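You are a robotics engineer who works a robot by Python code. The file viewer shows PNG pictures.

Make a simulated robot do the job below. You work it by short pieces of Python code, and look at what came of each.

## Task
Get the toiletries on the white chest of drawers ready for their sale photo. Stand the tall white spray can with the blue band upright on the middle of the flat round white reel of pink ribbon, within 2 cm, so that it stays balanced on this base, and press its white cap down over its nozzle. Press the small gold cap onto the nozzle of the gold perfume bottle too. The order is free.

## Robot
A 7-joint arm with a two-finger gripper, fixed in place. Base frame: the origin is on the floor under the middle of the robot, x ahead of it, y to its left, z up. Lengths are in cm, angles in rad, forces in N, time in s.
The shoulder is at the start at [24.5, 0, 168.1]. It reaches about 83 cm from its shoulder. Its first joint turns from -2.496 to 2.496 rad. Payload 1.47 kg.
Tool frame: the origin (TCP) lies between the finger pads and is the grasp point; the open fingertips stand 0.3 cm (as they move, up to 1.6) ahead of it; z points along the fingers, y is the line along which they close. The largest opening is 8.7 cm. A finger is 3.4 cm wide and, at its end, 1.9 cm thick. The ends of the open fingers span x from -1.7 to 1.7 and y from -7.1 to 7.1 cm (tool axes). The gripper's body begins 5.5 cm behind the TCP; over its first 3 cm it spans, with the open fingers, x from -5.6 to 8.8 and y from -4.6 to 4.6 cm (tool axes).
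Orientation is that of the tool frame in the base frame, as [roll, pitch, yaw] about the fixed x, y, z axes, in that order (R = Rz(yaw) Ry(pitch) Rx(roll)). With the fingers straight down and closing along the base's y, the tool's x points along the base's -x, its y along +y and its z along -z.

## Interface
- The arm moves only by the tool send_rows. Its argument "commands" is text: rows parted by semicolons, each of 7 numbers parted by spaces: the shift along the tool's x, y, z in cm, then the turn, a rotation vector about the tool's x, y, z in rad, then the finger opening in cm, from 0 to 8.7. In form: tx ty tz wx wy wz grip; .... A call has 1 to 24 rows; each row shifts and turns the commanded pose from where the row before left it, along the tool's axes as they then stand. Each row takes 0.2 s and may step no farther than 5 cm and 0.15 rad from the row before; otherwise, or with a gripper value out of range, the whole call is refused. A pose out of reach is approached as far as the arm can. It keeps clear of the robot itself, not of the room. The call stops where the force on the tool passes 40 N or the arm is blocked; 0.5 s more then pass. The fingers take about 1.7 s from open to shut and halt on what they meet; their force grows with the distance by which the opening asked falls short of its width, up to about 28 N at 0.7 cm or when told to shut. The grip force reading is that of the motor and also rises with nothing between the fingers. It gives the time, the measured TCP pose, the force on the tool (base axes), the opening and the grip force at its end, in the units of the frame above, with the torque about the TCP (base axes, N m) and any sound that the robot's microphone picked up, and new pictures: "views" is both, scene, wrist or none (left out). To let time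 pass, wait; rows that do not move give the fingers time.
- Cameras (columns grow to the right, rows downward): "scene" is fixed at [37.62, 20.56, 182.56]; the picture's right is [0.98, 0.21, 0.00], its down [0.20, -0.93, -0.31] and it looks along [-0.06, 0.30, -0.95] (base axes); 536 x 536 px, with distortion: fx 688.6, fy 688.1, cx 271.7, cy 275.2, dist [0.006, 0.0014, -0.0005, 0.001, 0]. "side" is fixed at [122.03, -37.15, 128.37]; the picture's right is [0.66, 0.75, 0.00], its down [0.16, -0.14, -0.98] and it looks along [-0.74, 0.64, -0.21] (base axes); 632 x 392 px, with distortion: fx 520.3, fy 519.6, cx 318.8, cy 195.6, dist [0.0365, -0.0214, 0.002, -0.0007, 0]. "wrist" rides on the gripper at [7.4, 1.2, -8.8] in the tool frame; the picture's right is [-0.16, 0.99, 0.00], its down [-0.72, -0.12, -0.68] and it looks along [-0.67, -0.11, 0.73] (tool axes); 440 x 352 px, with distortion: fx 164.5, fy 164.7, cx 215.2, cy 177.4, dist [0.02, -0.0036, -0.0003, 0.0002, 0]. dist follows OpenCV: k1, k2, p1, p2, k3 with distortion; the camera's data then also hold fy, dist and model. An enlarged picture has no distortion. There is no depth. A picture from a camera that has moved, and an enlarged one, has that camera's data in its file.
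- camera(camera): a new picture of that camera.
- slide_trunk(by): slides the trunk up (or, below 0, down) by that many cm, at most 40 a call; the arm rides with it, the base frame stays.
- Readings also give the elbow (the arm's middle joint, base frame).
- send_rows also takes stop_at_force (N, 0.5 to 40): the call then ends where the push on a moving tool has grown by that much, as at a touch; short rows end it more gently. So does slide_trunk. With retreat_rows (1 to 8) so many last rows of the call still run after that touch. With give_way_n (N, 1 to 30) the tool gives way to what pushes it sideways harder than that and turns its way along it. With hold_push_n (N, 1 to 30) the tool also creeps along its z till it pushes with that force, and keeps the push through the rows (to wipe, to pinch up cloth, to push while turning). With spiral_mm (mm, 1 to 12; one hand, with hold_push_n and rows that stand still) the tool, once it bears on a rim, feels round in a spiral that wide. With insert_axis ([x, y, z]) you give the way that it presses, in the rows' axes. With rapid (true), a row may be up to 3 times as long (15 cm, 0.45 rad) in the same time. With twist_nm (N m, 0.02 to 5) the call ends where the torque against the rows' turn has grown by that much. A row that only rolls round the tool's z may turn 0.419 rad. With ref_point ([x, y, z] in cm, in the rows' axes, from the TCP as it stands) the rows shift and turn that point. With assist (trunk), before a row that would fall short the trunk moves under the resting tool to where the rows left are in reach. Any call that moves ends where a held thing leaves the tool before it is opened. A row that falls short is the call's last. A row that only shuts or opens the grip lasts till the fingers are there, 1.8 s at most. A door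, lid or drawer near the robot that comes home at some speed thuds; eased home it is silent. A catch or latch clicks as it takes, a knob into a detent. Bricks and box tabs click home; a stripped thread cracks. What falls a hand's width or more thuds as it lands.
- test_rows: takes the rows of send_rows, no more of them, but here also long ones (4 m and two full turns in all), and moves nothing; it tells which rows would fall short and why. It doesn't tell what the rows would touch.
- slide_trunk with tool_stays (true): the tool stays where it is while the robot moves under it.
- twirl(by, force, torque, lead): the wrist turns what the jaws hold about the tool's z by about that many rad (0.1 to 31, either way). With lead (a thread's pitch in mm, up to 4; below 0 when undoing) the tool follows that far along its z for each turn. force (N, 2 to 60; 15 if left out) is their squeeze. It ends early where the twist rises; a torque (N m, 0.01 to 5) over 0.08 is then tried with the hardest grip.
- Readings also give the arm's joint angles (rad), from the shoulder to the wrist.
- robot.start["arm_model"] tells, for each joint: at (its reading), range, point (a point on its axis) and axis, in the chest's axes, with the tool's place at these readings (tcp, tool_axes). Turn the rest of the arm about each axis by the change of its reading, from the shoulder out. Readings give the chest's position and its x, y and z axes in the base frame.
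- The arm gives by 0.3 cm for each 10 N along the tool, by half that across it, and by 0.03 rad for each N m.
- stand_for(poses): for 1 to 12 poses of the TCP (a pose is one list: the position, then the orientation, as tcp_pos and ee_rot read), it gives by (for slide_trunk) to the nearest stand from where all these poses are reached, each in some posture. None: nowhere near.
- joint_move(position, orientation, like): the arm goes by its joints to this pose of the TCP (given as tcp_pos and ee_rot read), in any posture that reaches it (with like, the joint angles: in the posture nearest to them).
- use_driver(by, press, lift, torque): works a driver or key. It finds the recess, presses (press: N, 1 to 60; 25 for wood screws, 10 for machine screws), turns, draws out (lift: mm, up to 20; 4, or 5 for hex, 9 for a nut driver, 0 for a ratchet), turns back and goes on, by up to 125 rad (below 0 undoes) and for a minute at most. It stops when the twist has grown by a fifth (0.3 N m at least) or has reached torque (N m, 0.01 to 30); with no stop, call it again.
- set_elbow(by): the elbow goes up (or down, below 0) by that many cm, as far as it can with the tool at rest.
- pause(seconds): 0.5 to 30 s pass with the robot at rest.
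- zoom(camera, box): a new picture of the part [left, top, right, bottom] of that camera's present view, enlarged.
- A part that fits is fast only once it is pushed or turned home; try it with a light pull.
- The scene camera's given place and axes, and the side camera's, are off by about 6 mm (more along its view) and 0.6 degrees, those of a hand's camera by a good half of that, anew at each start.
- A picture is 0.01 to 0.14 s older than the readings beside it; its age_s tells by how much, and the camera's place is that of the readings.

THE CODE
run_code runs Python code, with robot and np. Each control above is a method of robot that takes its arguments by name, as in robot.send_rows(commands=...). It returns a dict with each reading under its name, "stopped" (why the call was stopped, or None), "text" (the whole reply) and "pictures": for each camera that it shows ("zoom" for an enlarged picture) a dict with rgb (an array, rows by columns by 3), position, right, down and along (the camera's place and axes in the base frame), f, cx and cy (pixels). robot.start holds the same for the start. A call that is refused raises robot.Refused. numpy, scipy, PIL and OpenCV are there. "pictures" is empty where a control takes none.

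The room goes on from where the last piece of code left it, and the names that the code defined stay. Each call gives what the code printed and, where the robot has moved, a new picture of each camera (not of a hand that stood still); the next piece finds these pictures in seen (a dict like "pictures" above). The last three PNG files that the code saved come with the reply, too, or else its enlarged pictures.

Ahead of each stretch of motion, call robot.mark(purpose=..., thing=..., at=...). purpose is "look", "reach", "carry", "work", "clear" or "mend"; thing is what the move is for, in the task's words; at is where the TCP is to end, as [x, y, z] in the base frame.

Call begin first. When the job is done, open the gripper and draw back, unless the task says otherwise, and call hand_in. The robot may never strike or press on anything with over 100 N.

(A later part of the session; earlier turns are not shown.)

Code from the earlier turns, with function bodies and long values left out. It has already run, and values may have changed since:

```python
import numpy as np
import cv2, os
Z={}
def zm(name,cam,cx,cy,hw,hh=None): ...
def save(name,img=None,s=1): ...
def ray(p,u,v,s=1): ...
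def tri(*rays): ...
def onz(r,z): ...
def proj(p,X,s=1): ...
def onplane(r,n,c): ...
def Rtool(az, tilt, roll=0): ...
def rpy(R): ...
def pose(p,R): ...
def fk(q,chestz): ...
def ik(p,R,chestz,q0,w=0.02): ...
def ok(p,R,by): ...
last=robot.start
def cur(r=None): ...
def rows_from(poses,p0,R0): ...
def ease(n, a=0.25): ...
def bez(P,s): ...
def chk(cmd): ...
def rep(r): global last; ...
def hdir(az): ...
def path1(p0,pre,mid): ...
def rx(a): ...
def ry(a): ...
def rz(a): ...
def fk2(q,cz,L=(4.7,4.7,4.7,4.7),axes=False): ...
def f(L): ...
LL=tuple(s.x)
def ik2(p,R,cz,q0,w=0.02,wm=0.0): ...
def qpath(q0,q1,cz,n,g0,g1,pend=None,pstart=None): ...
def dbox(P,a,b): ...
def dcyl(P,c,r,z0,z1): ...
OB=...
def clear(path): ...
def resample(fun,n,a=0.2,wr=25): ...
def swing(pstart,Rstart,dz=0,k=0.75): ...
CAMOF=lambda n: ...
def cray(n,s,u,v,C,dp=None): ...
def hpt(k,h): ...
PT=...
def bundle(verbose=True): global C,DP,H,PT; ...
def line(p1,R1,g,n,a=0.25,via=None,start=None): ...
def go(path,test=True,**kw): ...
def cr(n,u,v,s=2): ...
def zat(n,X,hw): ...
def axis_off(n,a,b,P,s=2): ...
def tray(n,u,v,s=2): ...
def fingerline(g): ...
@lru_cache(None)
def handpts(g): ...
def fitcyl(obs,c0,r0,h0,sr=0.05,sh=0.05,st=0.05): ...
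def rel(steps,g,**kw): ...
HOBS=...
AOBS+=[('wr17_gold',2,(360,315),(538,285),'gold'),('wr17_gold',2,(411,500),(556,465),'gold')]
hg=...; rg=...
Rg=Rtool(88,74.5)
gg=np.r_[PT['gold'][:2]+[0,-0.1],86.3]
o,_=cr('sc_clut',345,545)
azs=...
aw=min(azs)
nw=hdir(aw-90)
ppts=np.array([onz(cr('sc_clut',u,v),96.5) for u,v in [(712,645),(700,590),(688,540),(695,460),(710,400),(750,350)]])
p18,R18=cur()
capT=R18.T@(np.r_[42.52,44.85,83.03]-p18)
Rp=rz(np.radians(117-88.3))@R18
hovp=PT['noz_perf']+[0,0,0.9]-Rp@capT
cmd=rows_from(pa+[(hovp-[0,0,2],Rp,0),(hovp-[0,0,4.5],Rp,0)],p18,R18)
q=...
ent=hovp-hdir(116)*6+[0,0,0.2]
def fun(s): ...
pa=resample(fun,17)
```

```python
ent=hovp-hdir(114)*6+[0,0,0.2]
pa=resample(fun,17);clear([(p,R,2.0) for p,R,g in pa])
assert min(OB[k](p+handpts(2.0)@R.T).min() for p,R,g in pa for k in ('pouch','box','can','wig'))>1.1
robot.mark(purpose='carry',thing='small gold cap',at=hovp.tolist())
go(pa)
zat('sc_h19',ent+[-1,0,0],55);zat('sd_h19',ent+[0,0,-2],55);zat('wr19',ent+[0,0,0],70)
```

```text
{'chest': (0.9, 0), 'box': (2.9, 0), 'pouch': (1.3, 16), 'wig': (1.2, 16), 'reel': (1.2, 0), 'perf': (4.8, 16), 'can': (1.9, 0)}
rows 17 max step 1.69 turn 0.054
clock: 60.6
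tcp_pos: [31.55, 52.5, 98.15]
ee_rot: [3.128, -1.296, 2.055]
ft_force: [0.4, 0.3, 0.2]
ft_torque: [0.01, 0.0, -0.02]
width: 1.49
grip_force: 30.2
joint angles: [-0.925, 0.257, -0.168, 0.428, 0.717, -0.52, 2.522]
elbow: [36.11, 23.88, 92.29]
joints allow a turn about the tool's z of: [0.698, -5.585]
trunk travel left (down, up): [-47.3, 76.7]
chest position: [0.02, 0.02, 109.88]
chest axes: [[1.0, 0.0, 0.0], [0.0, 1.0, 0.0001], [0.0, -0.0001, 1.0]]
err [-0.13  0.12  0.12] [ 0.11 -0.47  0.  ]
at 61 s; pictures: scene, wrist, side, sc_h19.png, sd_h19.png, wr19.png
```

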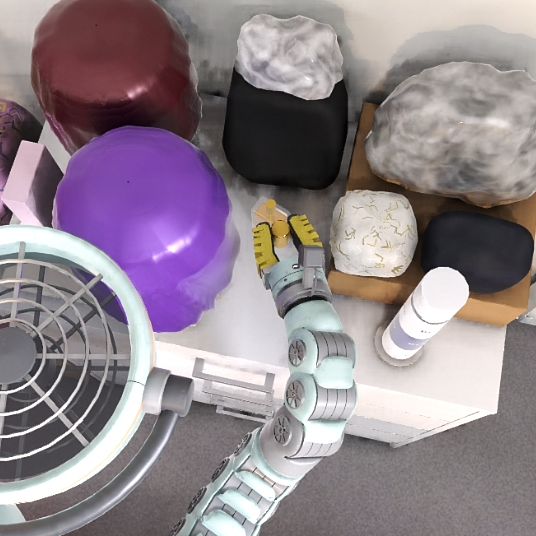

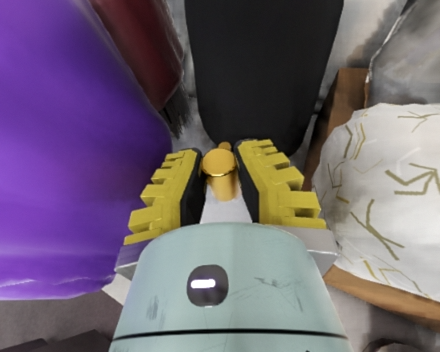

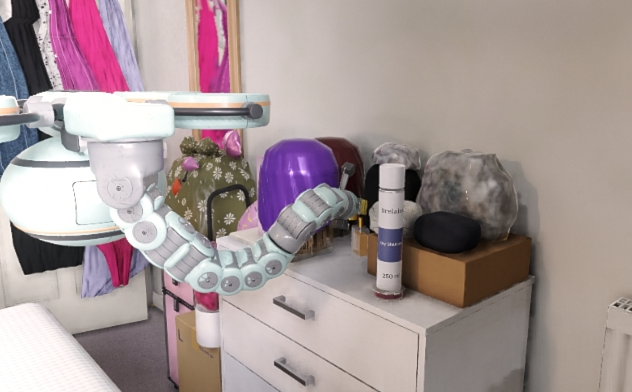

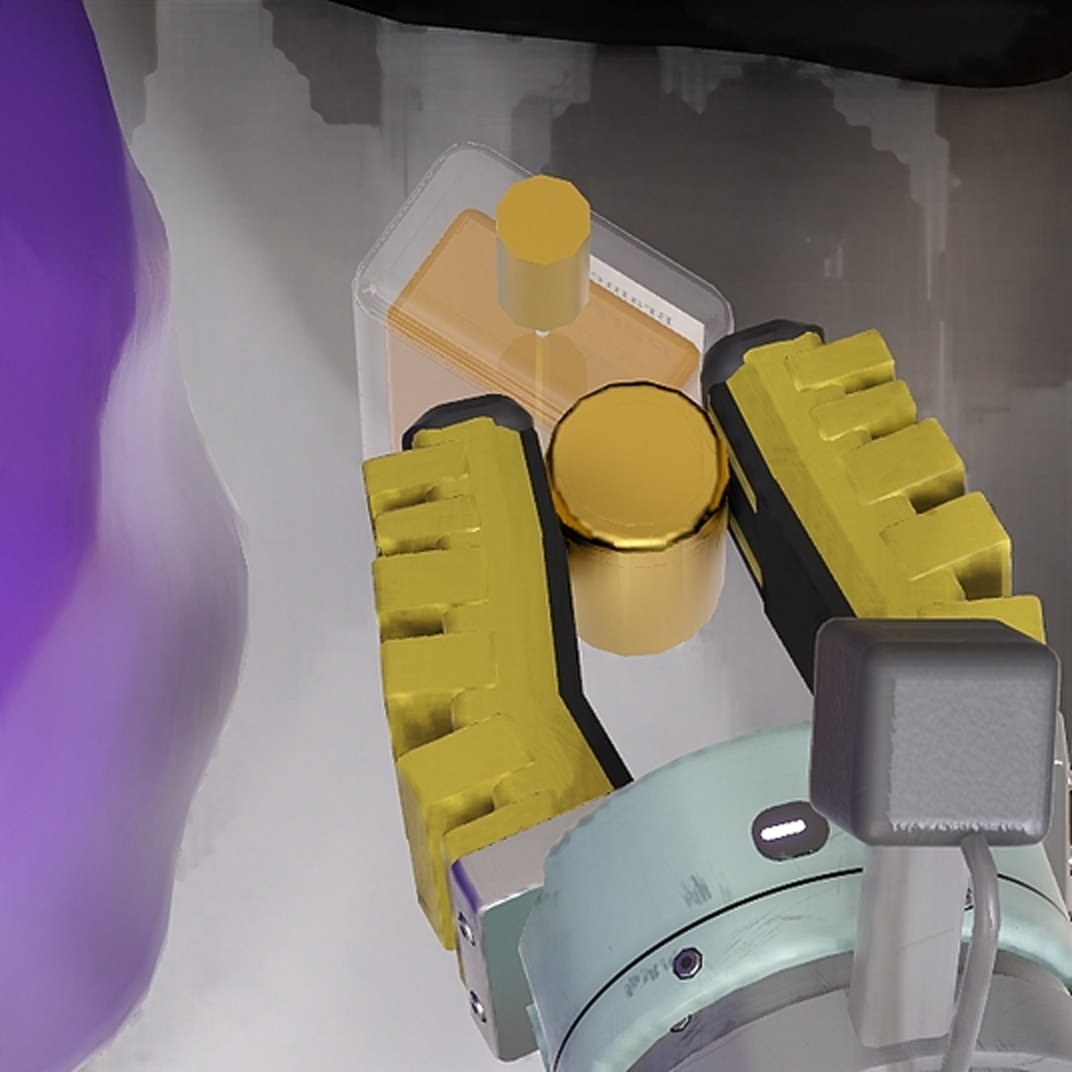

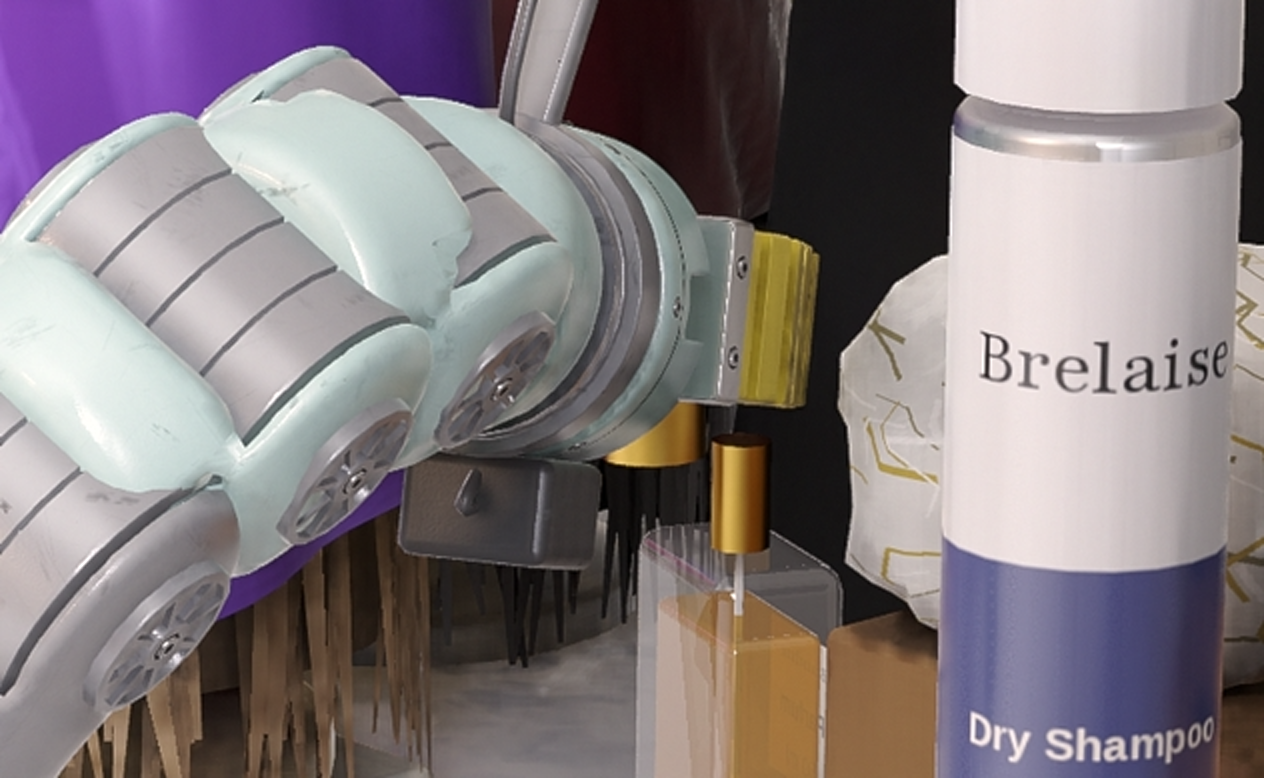

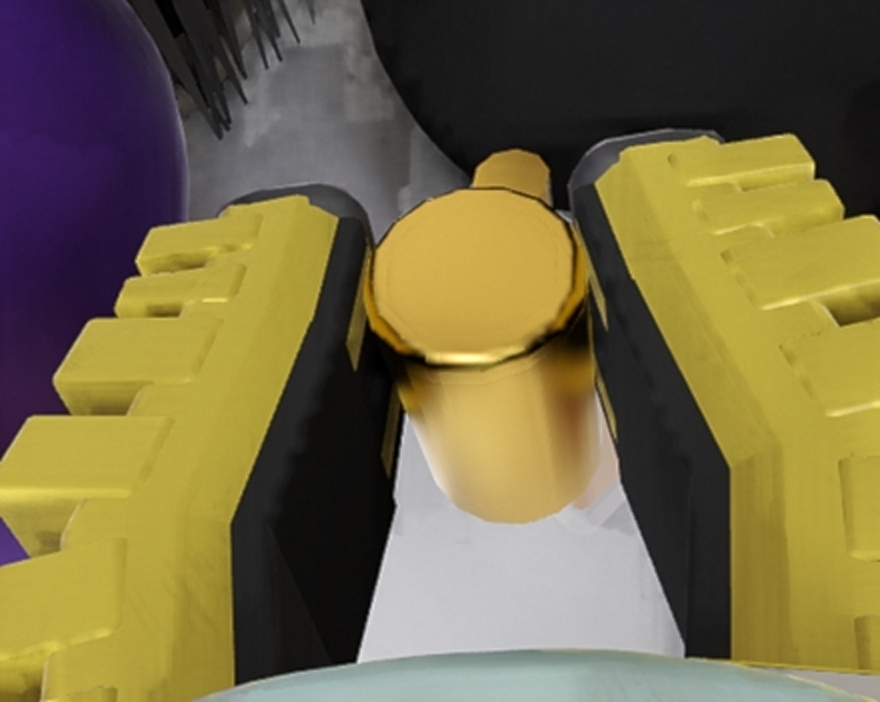

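```python
p19,R19=cur()
c19,a19,_,_=fitcyl([('sc_h19','top',[(613,383),(647,381),(680,392),(708,412),(725,440),(582,398),(558,422),(548,455)]),('sc_h19','bot',[(630,656),(597,648),(665,652),(695,636),(716,611),(724,580)]),
('sd_h19','bot',[(650,467),(612,462),(700,458)]),('sd_h19','side',[(702,450),(702,415)]),
('wr19','top',[(455,189),(497,187),(537,198),(568,221),(415,205),(385,234)]),('wr19','bot',[(510,523),(470,516),(550,516),(580,495),(445,495)])],p19+R19@capT,rg,hg,0.02,0.03)
print('expected',p19+R19@capT)
print('nozzle',tri(cr('sc_h19',543,219),cr('sd_h19',741,440)),PT['noz_perf'])
```

```text
bottom [31.63 52.62 94.98] +- [0.01 0.01 0.01] tilt deg [-0.26 -0.86] +- [0.26 0.37] r,h [1.19 4.28] rms 3.87
expected [31.49 52.63 95.  ]
nozzle (array([29.15, 57.98, 93.8 ]), [array([-0.01, -0.01, -0.  ]), array([0.01, 0.01, 0.  ])]) [29.16 57.98 93.78]
at 61 s; pictures: none, as the robot has not moved
```

```python
print('standing, gripped')
c18,a18,r_,h_=fitcyl([('sc_h18','top',[(575,278),(612,279),(650,293),(680,322),(695,358),(540,290),(510,315),(494,355)]),('sc_h18','bot',[(566,551),(525,545),(600,543),(635,520),(490,518),(470,490)]),
('sd_h18','bot',[(722,562),(663,543),(782,543)]),
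('wr18','top',[(440,206),(480,203),(520,214),(555,236),(400,222),(370,252)]),('wr18','bot',[(500,541),(460,533),(540,534),(572,512),(432,510)])],p18+R18@capT,rg,hg,0.1,0.3)
print('held')
c19,a19,_,_=fitcyl([('sc_h19','top',[(613,383),(647,381),(680,392),(708,412),(725,440),(582,398),(558,422),(548,455)]),('sc_h19','bot',[(630,656),(597,648),(665,652),(695,636),(716,611),(724,580)]),
('sd_h19','bot',[(650,467),(612,462),(700,458)]),('sd_h19','side',[(702,450),(702,415)])],p19+R19@capT,1.23,hg,0.02,0.03)
for n,pts in (('wr18',[(465,204),(352,300),(578,285),(500,541)]),('wr19',[(480,187),(366,283),(590,268),(510,523)])):
    print(n,[np.round(tray(n,u,v)[1],4).tolist() for u,v in pts])
```

```text
standing, gripped
bottom [42.56 45.01 83.09] +- [0.01 0.02 0.02] tilt deg [-0.13 -1.88] +- [0.2  0.46] r,h [1.24 4.25] rms 1.76
held
bottom [31.64 52.53 94.91] +- [0.02 0.01 0.02] tilt deg [-0.87  1.58] +- [0.35 0.5 ] r,h [1.2 4. ] rms 0.88
wr18 [[-0.5406, -0.0631, 0.8389], [-0.5938, -0.1822, 0.7838], [-0.6154, 0.0335, 0.7875], [-0.7799, -0.0704, 0.6219]]
wr19 [[-0.538, -0.0622, 0.8406], [-0.5915, -0.1819, 0.7855], [-0.6124, 0.0318, 0.7899], [-0.7769, -0.0731, 0.6254]]
at 61 s; pictures: none, as the robot has not moved
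```

```python
hovp=p19+[-2.47,5.38,-0.45]
robot.mark(purpose='carry',thing='small gold cap',at=hovp.tolist())
go(line(hovp,Rp,0.0,8),stop_at_force=4)
zat('sc_h20',hovp+[0,0,-1],45);zat('sd_h20',hovp+[0,0,-3],52);zat('wr20',hovp+[0,0,0],70)
```

```text
rows 8 max step 0.90 turn 0.001
clock: 63.4
tcp_pos: [29.12, 57.86, 97.61]
ee_rot: [-3.124, -1.298, 2.022]
ft_force: [0.9, -0.9, -0.2]
ft_torque: [0.03, 0.01, 0.04]
width: 1.49
grip_force: 30.5
joint angles: [-1.007, 0.305, -0.176, 0.342, 0.646, -0.44, 2.471]
elbow: [34.49, 26.95, 93.98]
joints allow a turn about the tool's z of: [0.524, -5.411]
trunk travel left (down, up): [-47.3, 76.7]
chest position: [0.02, 0.02, 109.88]
chest axes: [[1.0, 0.0, 0.0], [0.0, 1.0, 0.0001], [0.0, -0.0001, 1.0]]
err [ 0.04 -0.02 -0.09] [-0.01  0.01 -0.17]
at 63 s; pictures: scene, wrist, side, sc_h20.png, sd_h20.png, wr20.png
```

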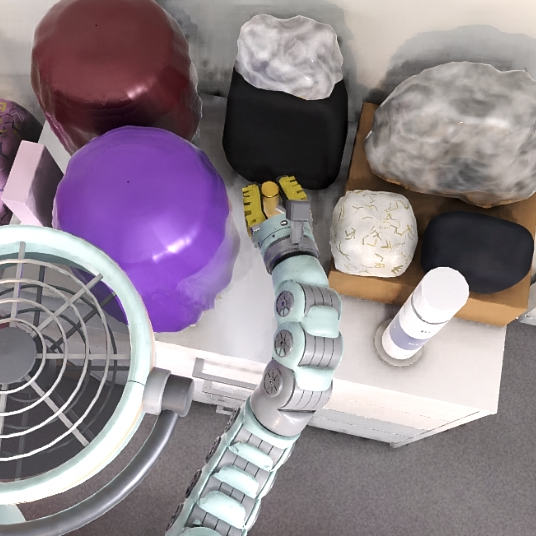

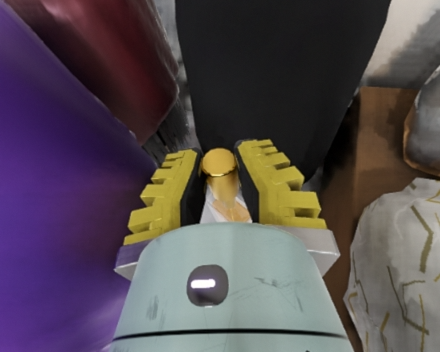

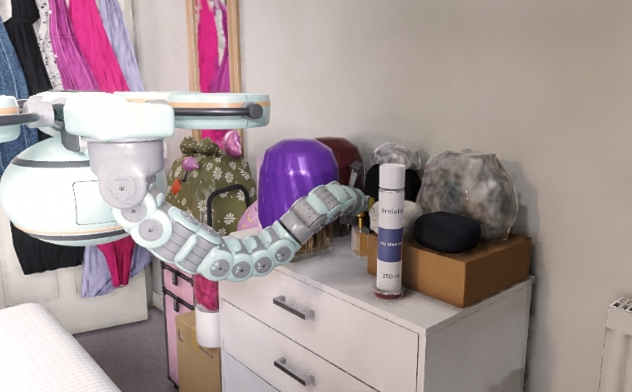

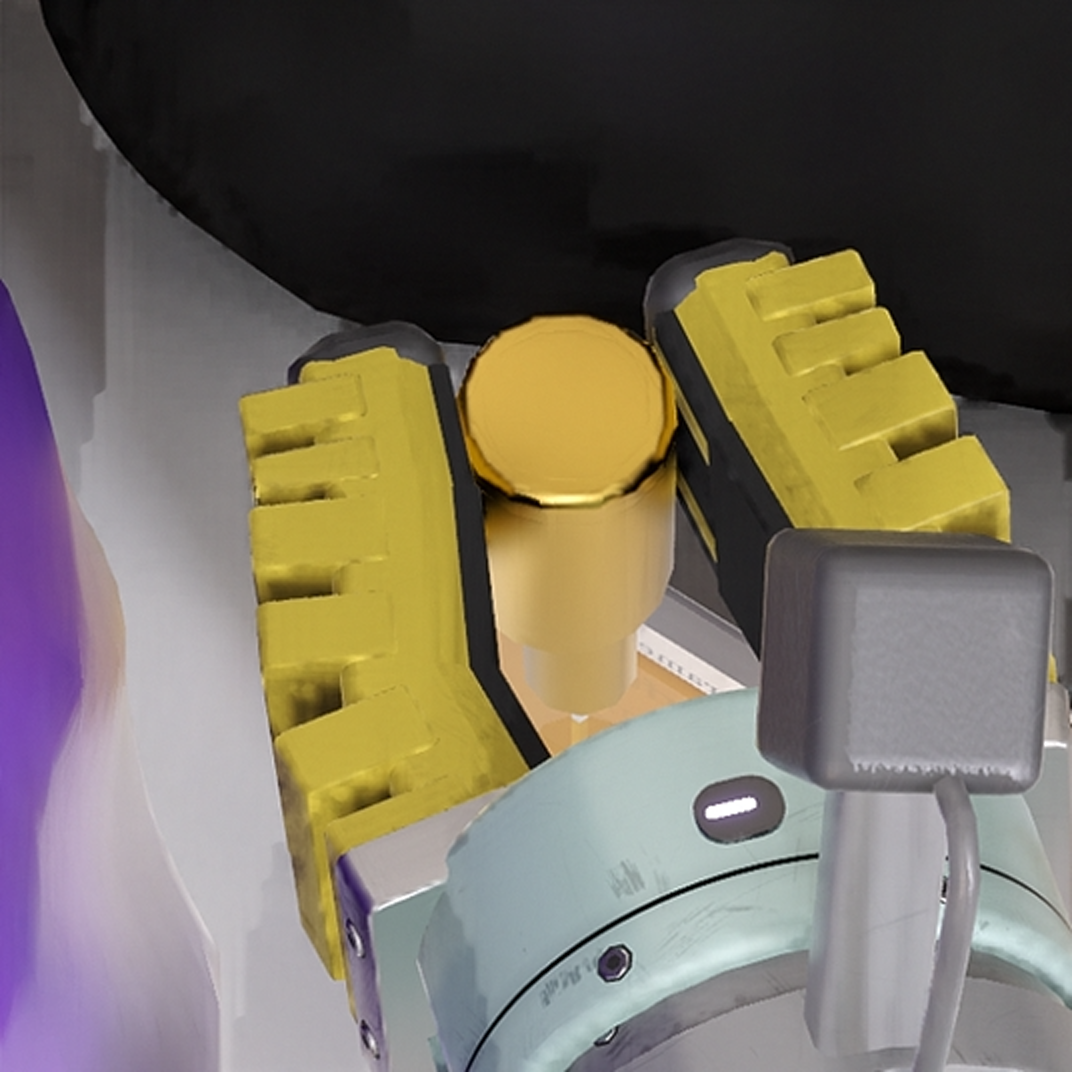

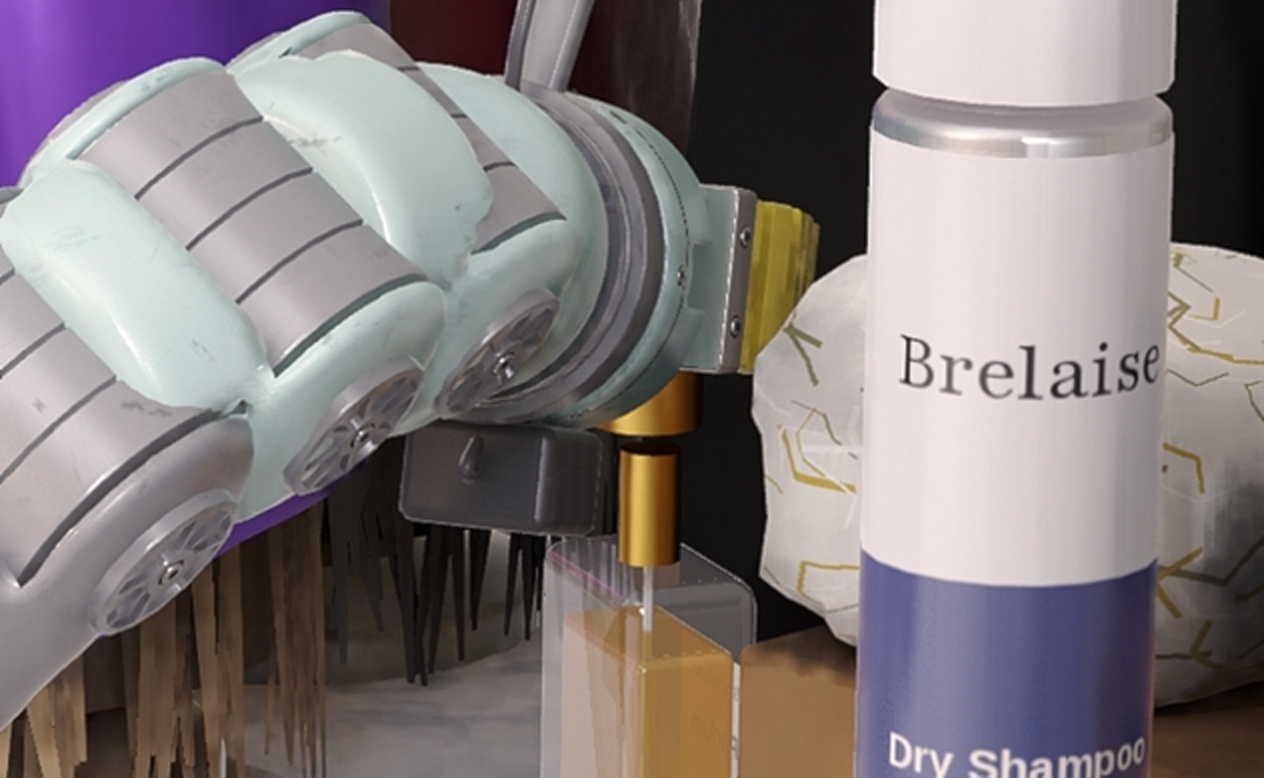

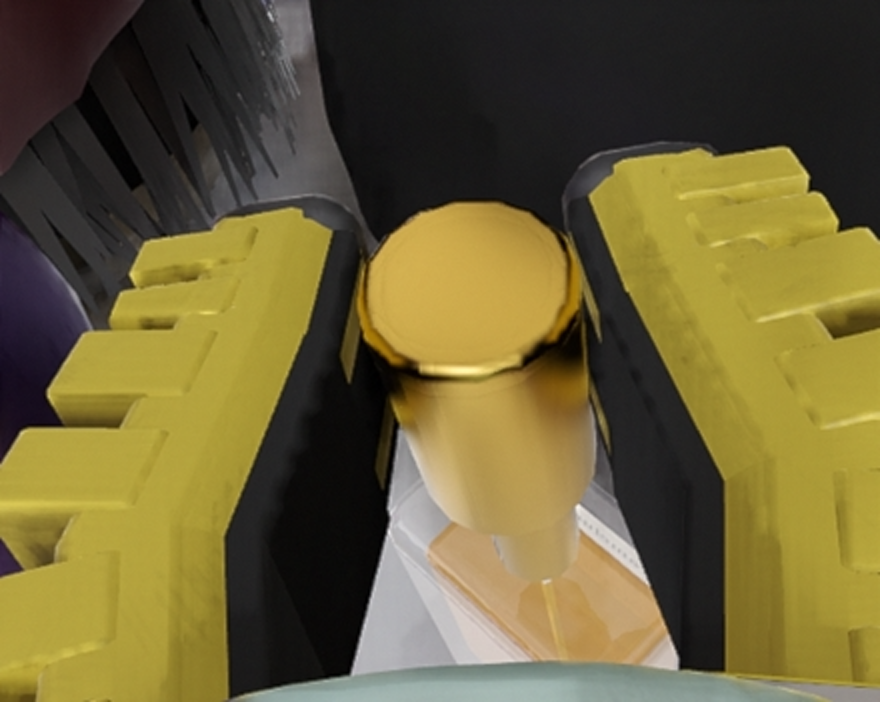

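```python
p20,R20=cur()
c20,a20,_,_=fitcyl([('sc_h20','top',[(535,317),(579,315),(620,328),(655,352),(675,388),(497,334),(470,362),(457,402)]),('sc_h20','bot',[(565,652),(523,645),(605,647),(640,628),(665,596),(673,560)]),
('sd_h20','bot',[(645,437),(605,432),(693,428)]),('sd_h20','side',[(698,420),(699,385)])],p20+R20@capT,1.23,hg,0.02,0.03,st=0.015)
print(c20-PT['noz_perf'])
im=cv2.resize(Z['sd_h20']['rgb'],None,fx=2,fy=2,interpolation=cv2.INTER_CUBIC)[350:600,540:760].astype(float)
save('crop',np.clip(255*(im/255)**0.55,0,255),s=4)
```

```text
bottom [28.99 57.93 94.38] +- [0.02 0.01 0.01] tilt deg [0.11 0.33] +- [0.32 0.44] r,h [1.22 4.01] rms 1.41
[-0.16 -0.05  0.61]
at 63 s; pictures: crop.png
```

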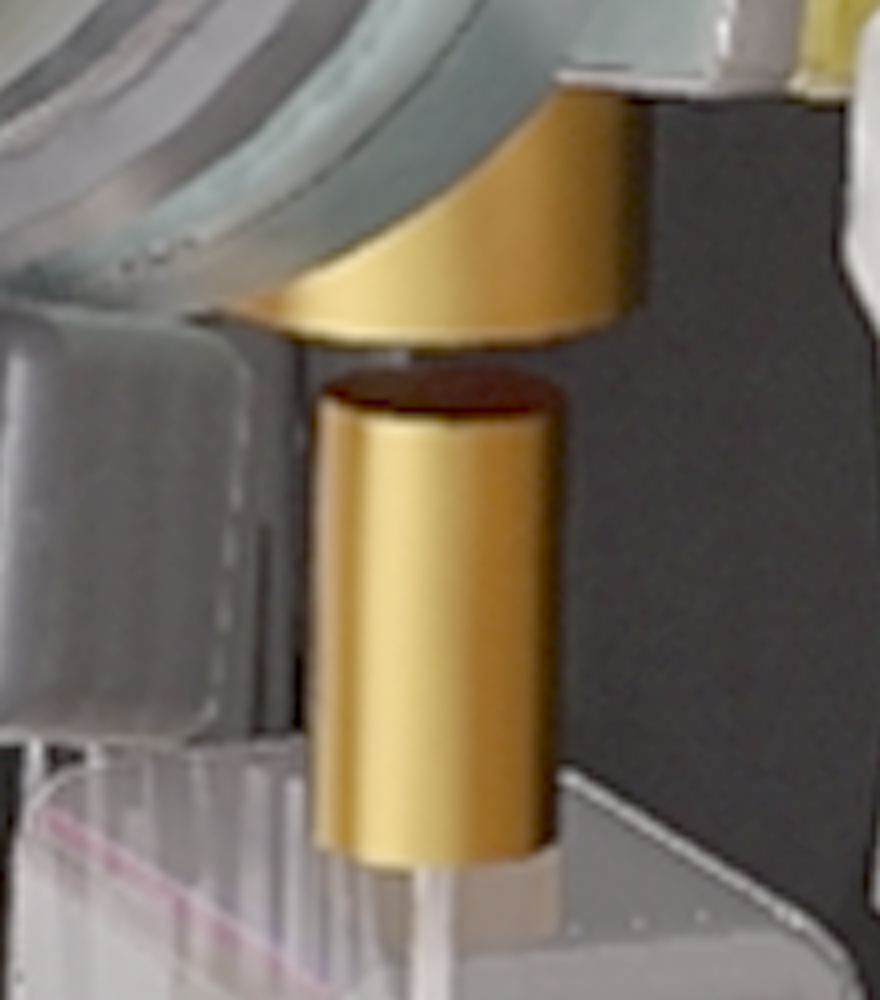

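```python
robot.mark(purpose='work',thing='small gold cap',at=(p20+[0.15,0.02,-3.3]).tolist())
rel([[0.10,0.02,-0.15],[0.05,0.0,-0.2]]+[[0,0,-0.25]]*13,0.0,stop_at_force=3)
zat('sc_h21',hovp+[0,0,-1],45);zat('sd_h21',hovp+[0,0,-3],52);zat('wr21',cur()[0],70)
```

```text
rows 15 max step 0.25 turn 0.000
clock: 66.9
tcp_pos: [29.19, 57.92, 94.67]
ee_rot: [-3.122, -1.297, 2.015]
ft_force: [0.8, 0.6, -0.5]
ft_torque: [-0.04, 0.02, -0.01]
width: 1.49
grip_force: 30.1
joint angles: [-0.995, 0.288, -0.18, 0.33, 0.663, -0.421, 2.393]
elbow: [34.05, 26.41, 92.32]
joints allow a turn about the tool's z of: [0.698, -5.411]
trunk travel left (down, up): [-47.3, 76.7]
chest position: [0.02, 0.02, 109.88]
chest axes: [[1.0, 0.0, 0.0], [0.0, 1.0, 0.0001], [0.0, -0.0001, 1.0]]
stopped in row 15: the force on the tool changed by as much as was asked; the commanded pose now lies on the row's line, as far along as the tool got
err [-0.08  0.04  0.66] [-0.07  0.   -0.29]
at 67 s; pictures: scene, wrist, side, sc_h21.png, sd_h21.png, wr21.png
```

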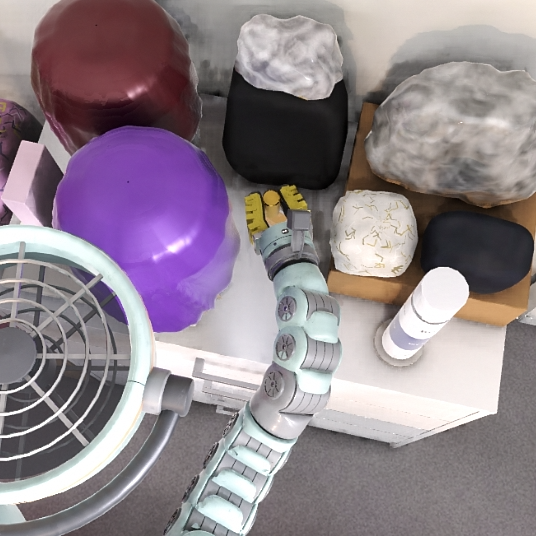

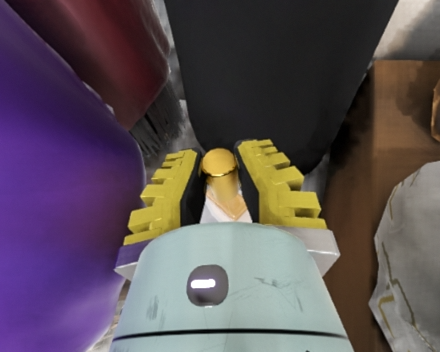

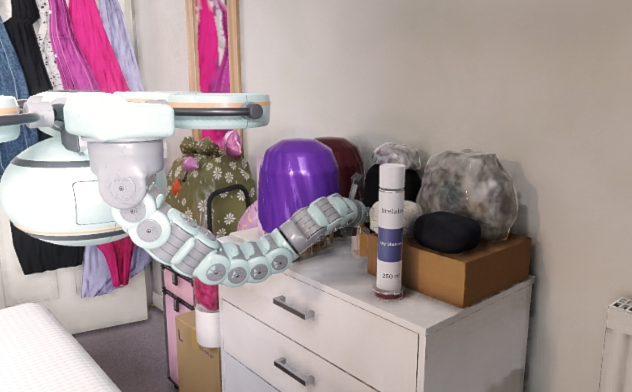

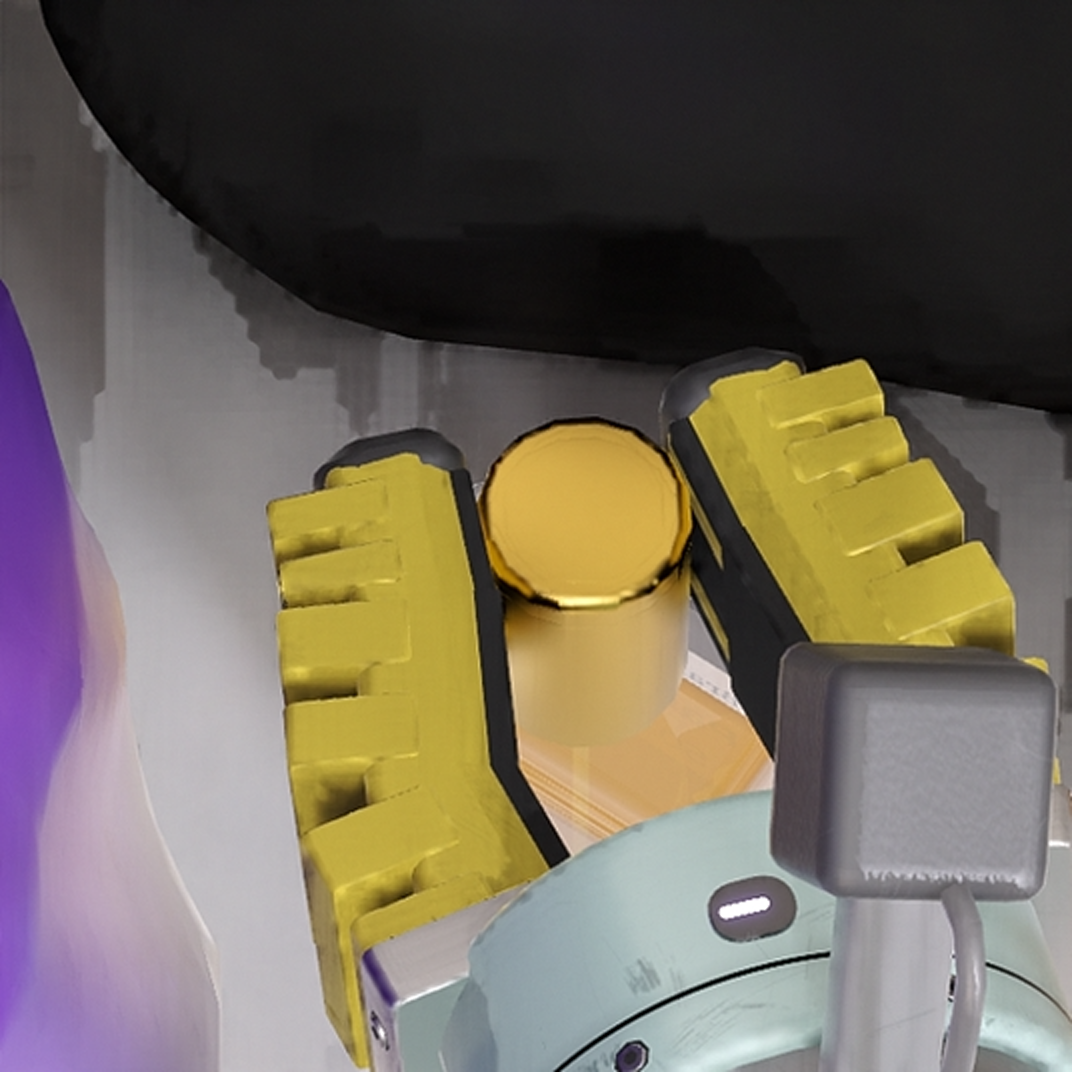

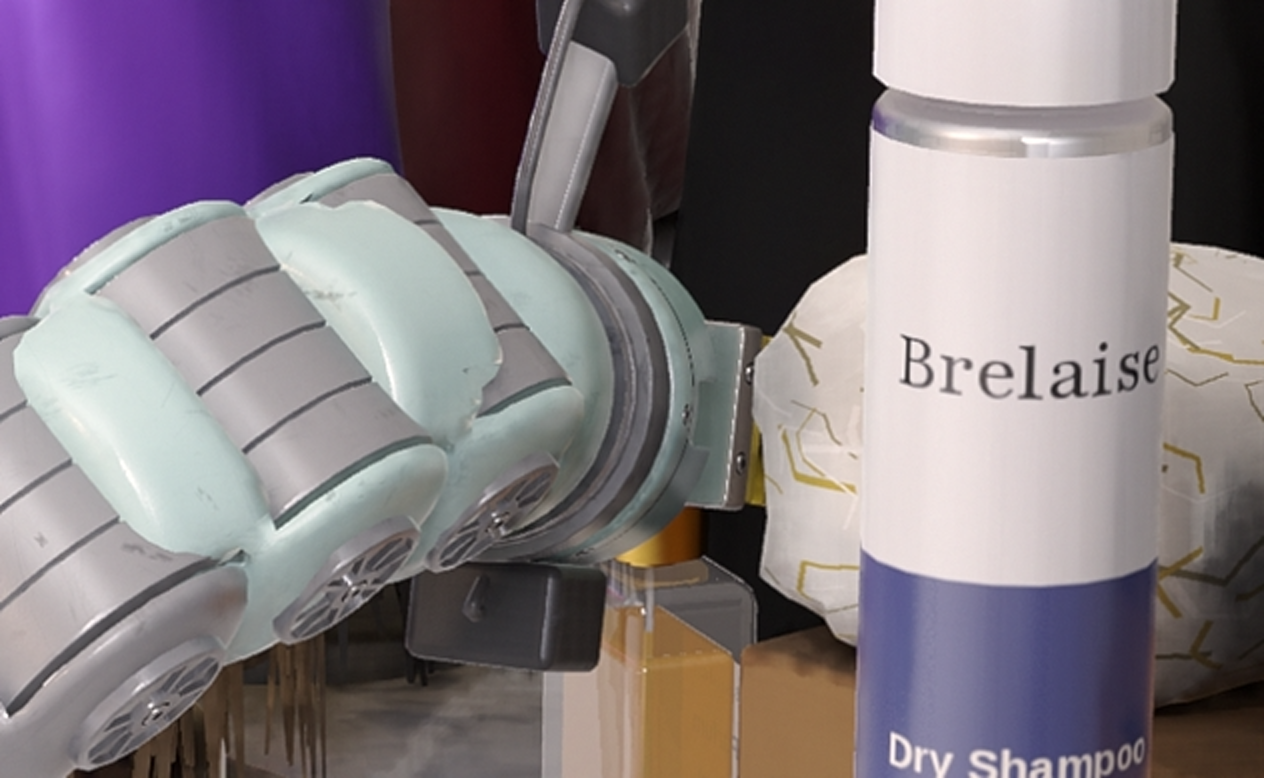

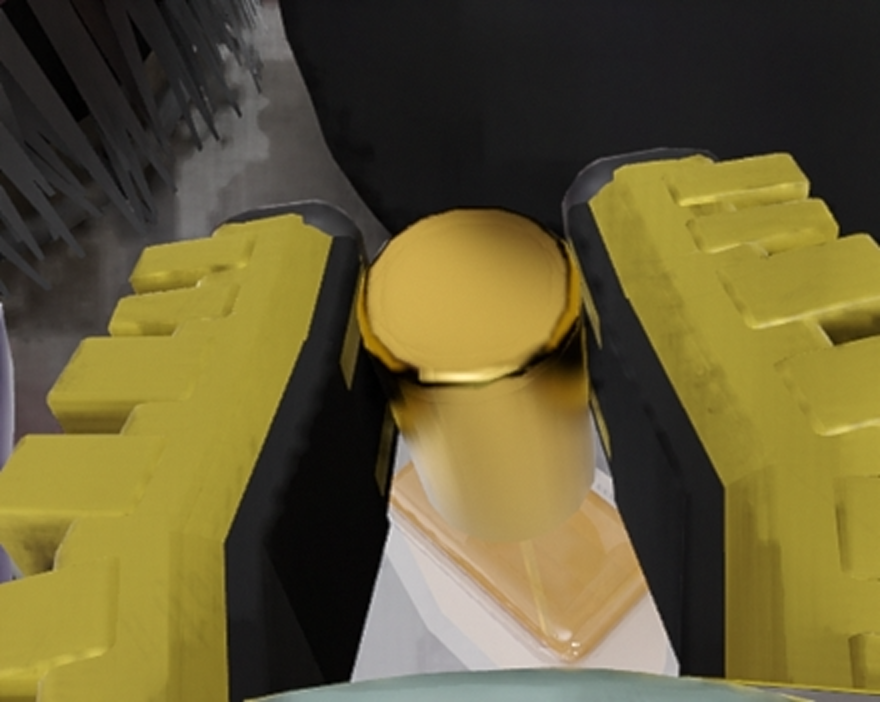

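```python
rel([[0,0,-0.1]]*10,0.0,stop_at_force=20)
zat('sd_h22',hovp+[0,0,-3],52);zat('wr22',cur()[0],70)
```

```text
rows 10 max step 0.10 turn 0.000
clock: 69.2
tcp_pos: [29.33, 57.89, 94.54]
ee_rot: [-3.128, -1.312, 2.027]
ft_force: [-0.6, -3.7, 13.9]
ft_torque: [-0.05, 0.06, -0.02]
width: 1.59
grip_force: 30.5
joint angles: [-0.99, 0.283, -0.183, 0.33, 0.677, -0.415, 2.372]
elbow: [34.11, 25.96, 92.19]
joints allow a turn about the tool's z of: [0.698, -5.411]
trunk travel left (down, up): [-47.3, 76.7]
chest position: [-0.02, 0.02, 109.72]
chest axes: [[1.0, 0.0, 0.0008], [0.0, 1.0, 0.0011], [-0.0008, -0.0011, 1.0]]
heard: snap
err [ 0.14 -0.03  0.87] [0.81 0.29 0.36]
at 69 s; pictures: scene, wrist, side, sd_h22.png, wr22.png
```

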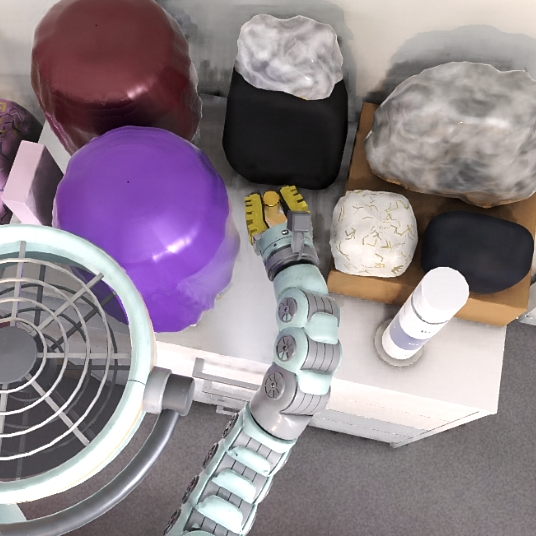

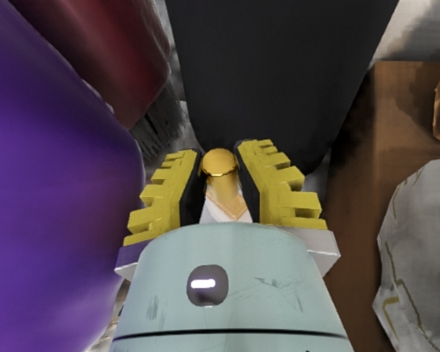

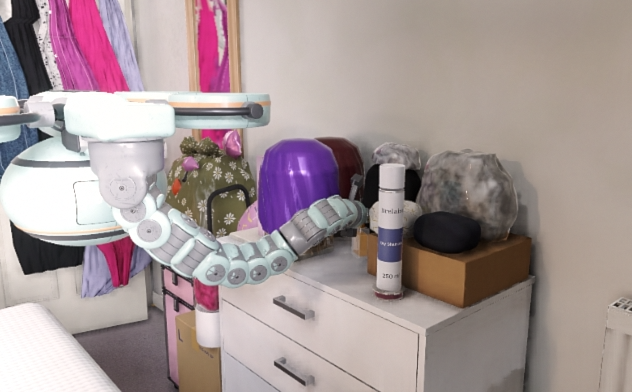

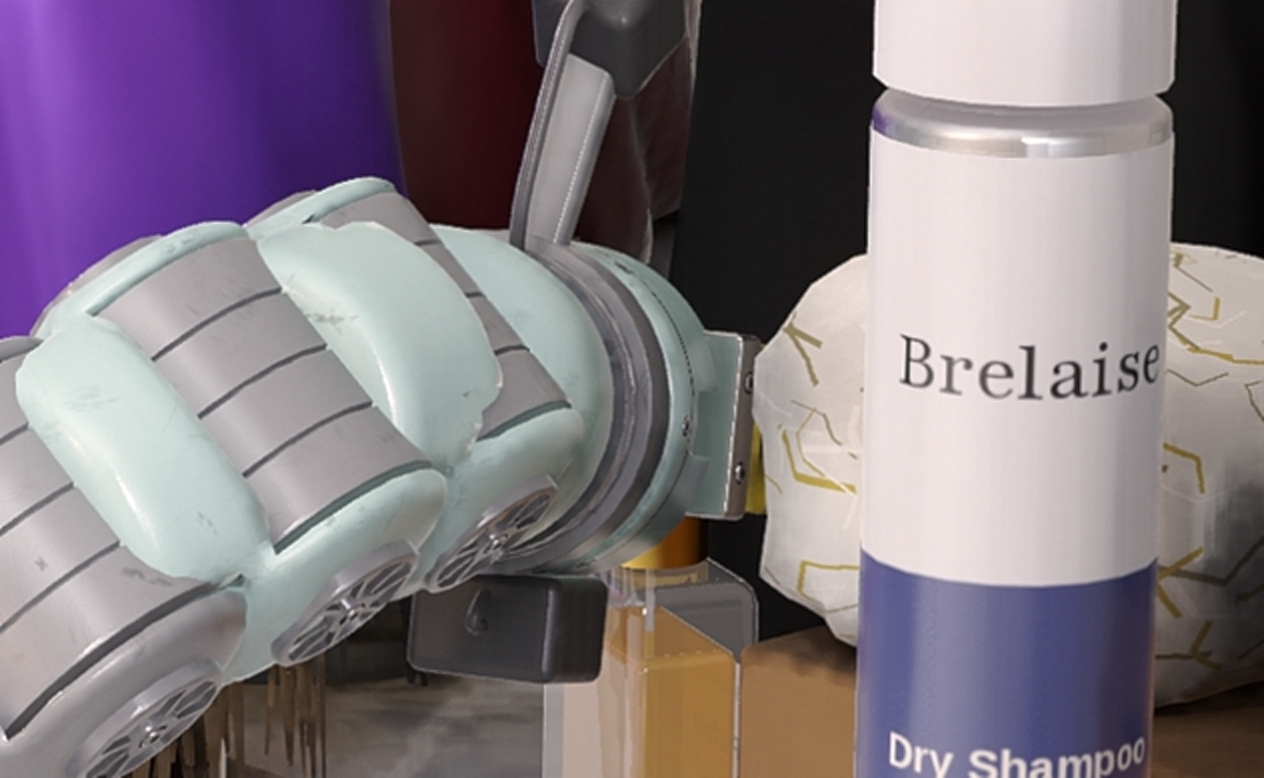

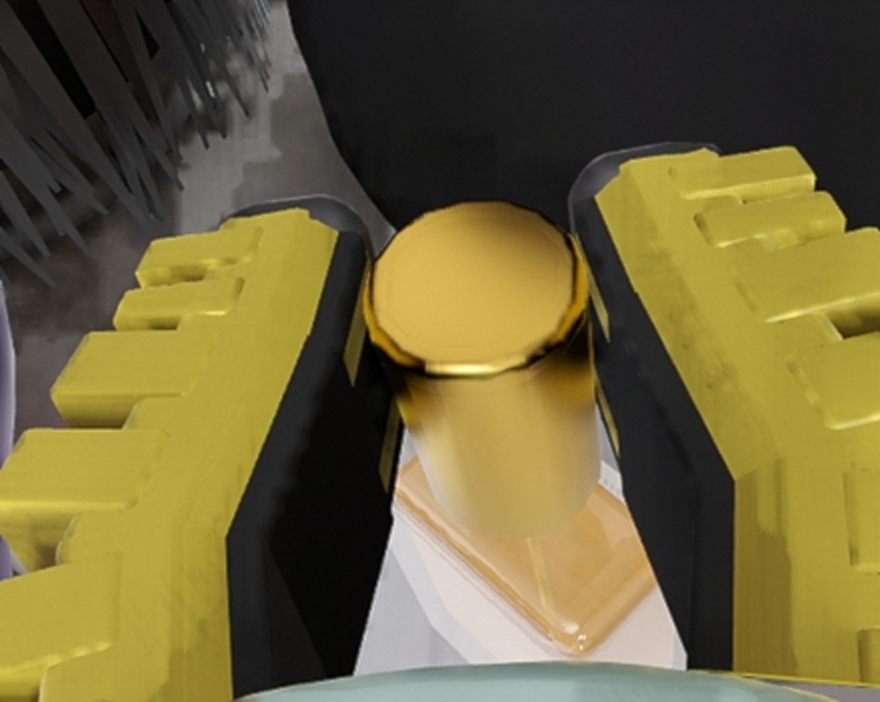

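```python
robot.mark(purpose='work',thing='small gold cap',at=[29.2,57.9,94.9])
rel([[0,0,0.32]]*4+[[0,0,0]]*3,0.0)
zat('sd_h23',hovp+[0,0,-3],52);zat('wr23',cur()[0],70)
```

```text
rows 7 max step 0.32 turn 0.000
clock: 70.7
tcp_pos: [29.24, 57.94, 94.89]
ee_rot: [-3.118, -1.298, 2.014]
ft_force: [0.5, 0.9, -1.6]
mean force: [0.28, 0.38, -1.56]
ft_torque: [0.0, -0.02, 0.01]
width: 1.44
grip_force: 29.6
joint angles: [-0.988, 0.288, -0.187, 0.33, 0.66, -0.421, 2.391]
elbow: [34.18, 26.54, 92.39]
joints allow a turn about the tool's z of: [0.698, -5.411]
trunk travel left (down, up): [-47.3, 76.7]
chest position: [0.05, -0.12, 109.8]
chest axes: [[1.0, 0.0, -0.0001], [0.0, 1.0, -0.0002], [0.0001, 0.0002, 1.0]]
err [-0.09  0.05 -0.93] [-0.79 -0.21 -0.19]
at 71 s; pictures: scene, wrist, side, sd_h23.png, wr23.png
```

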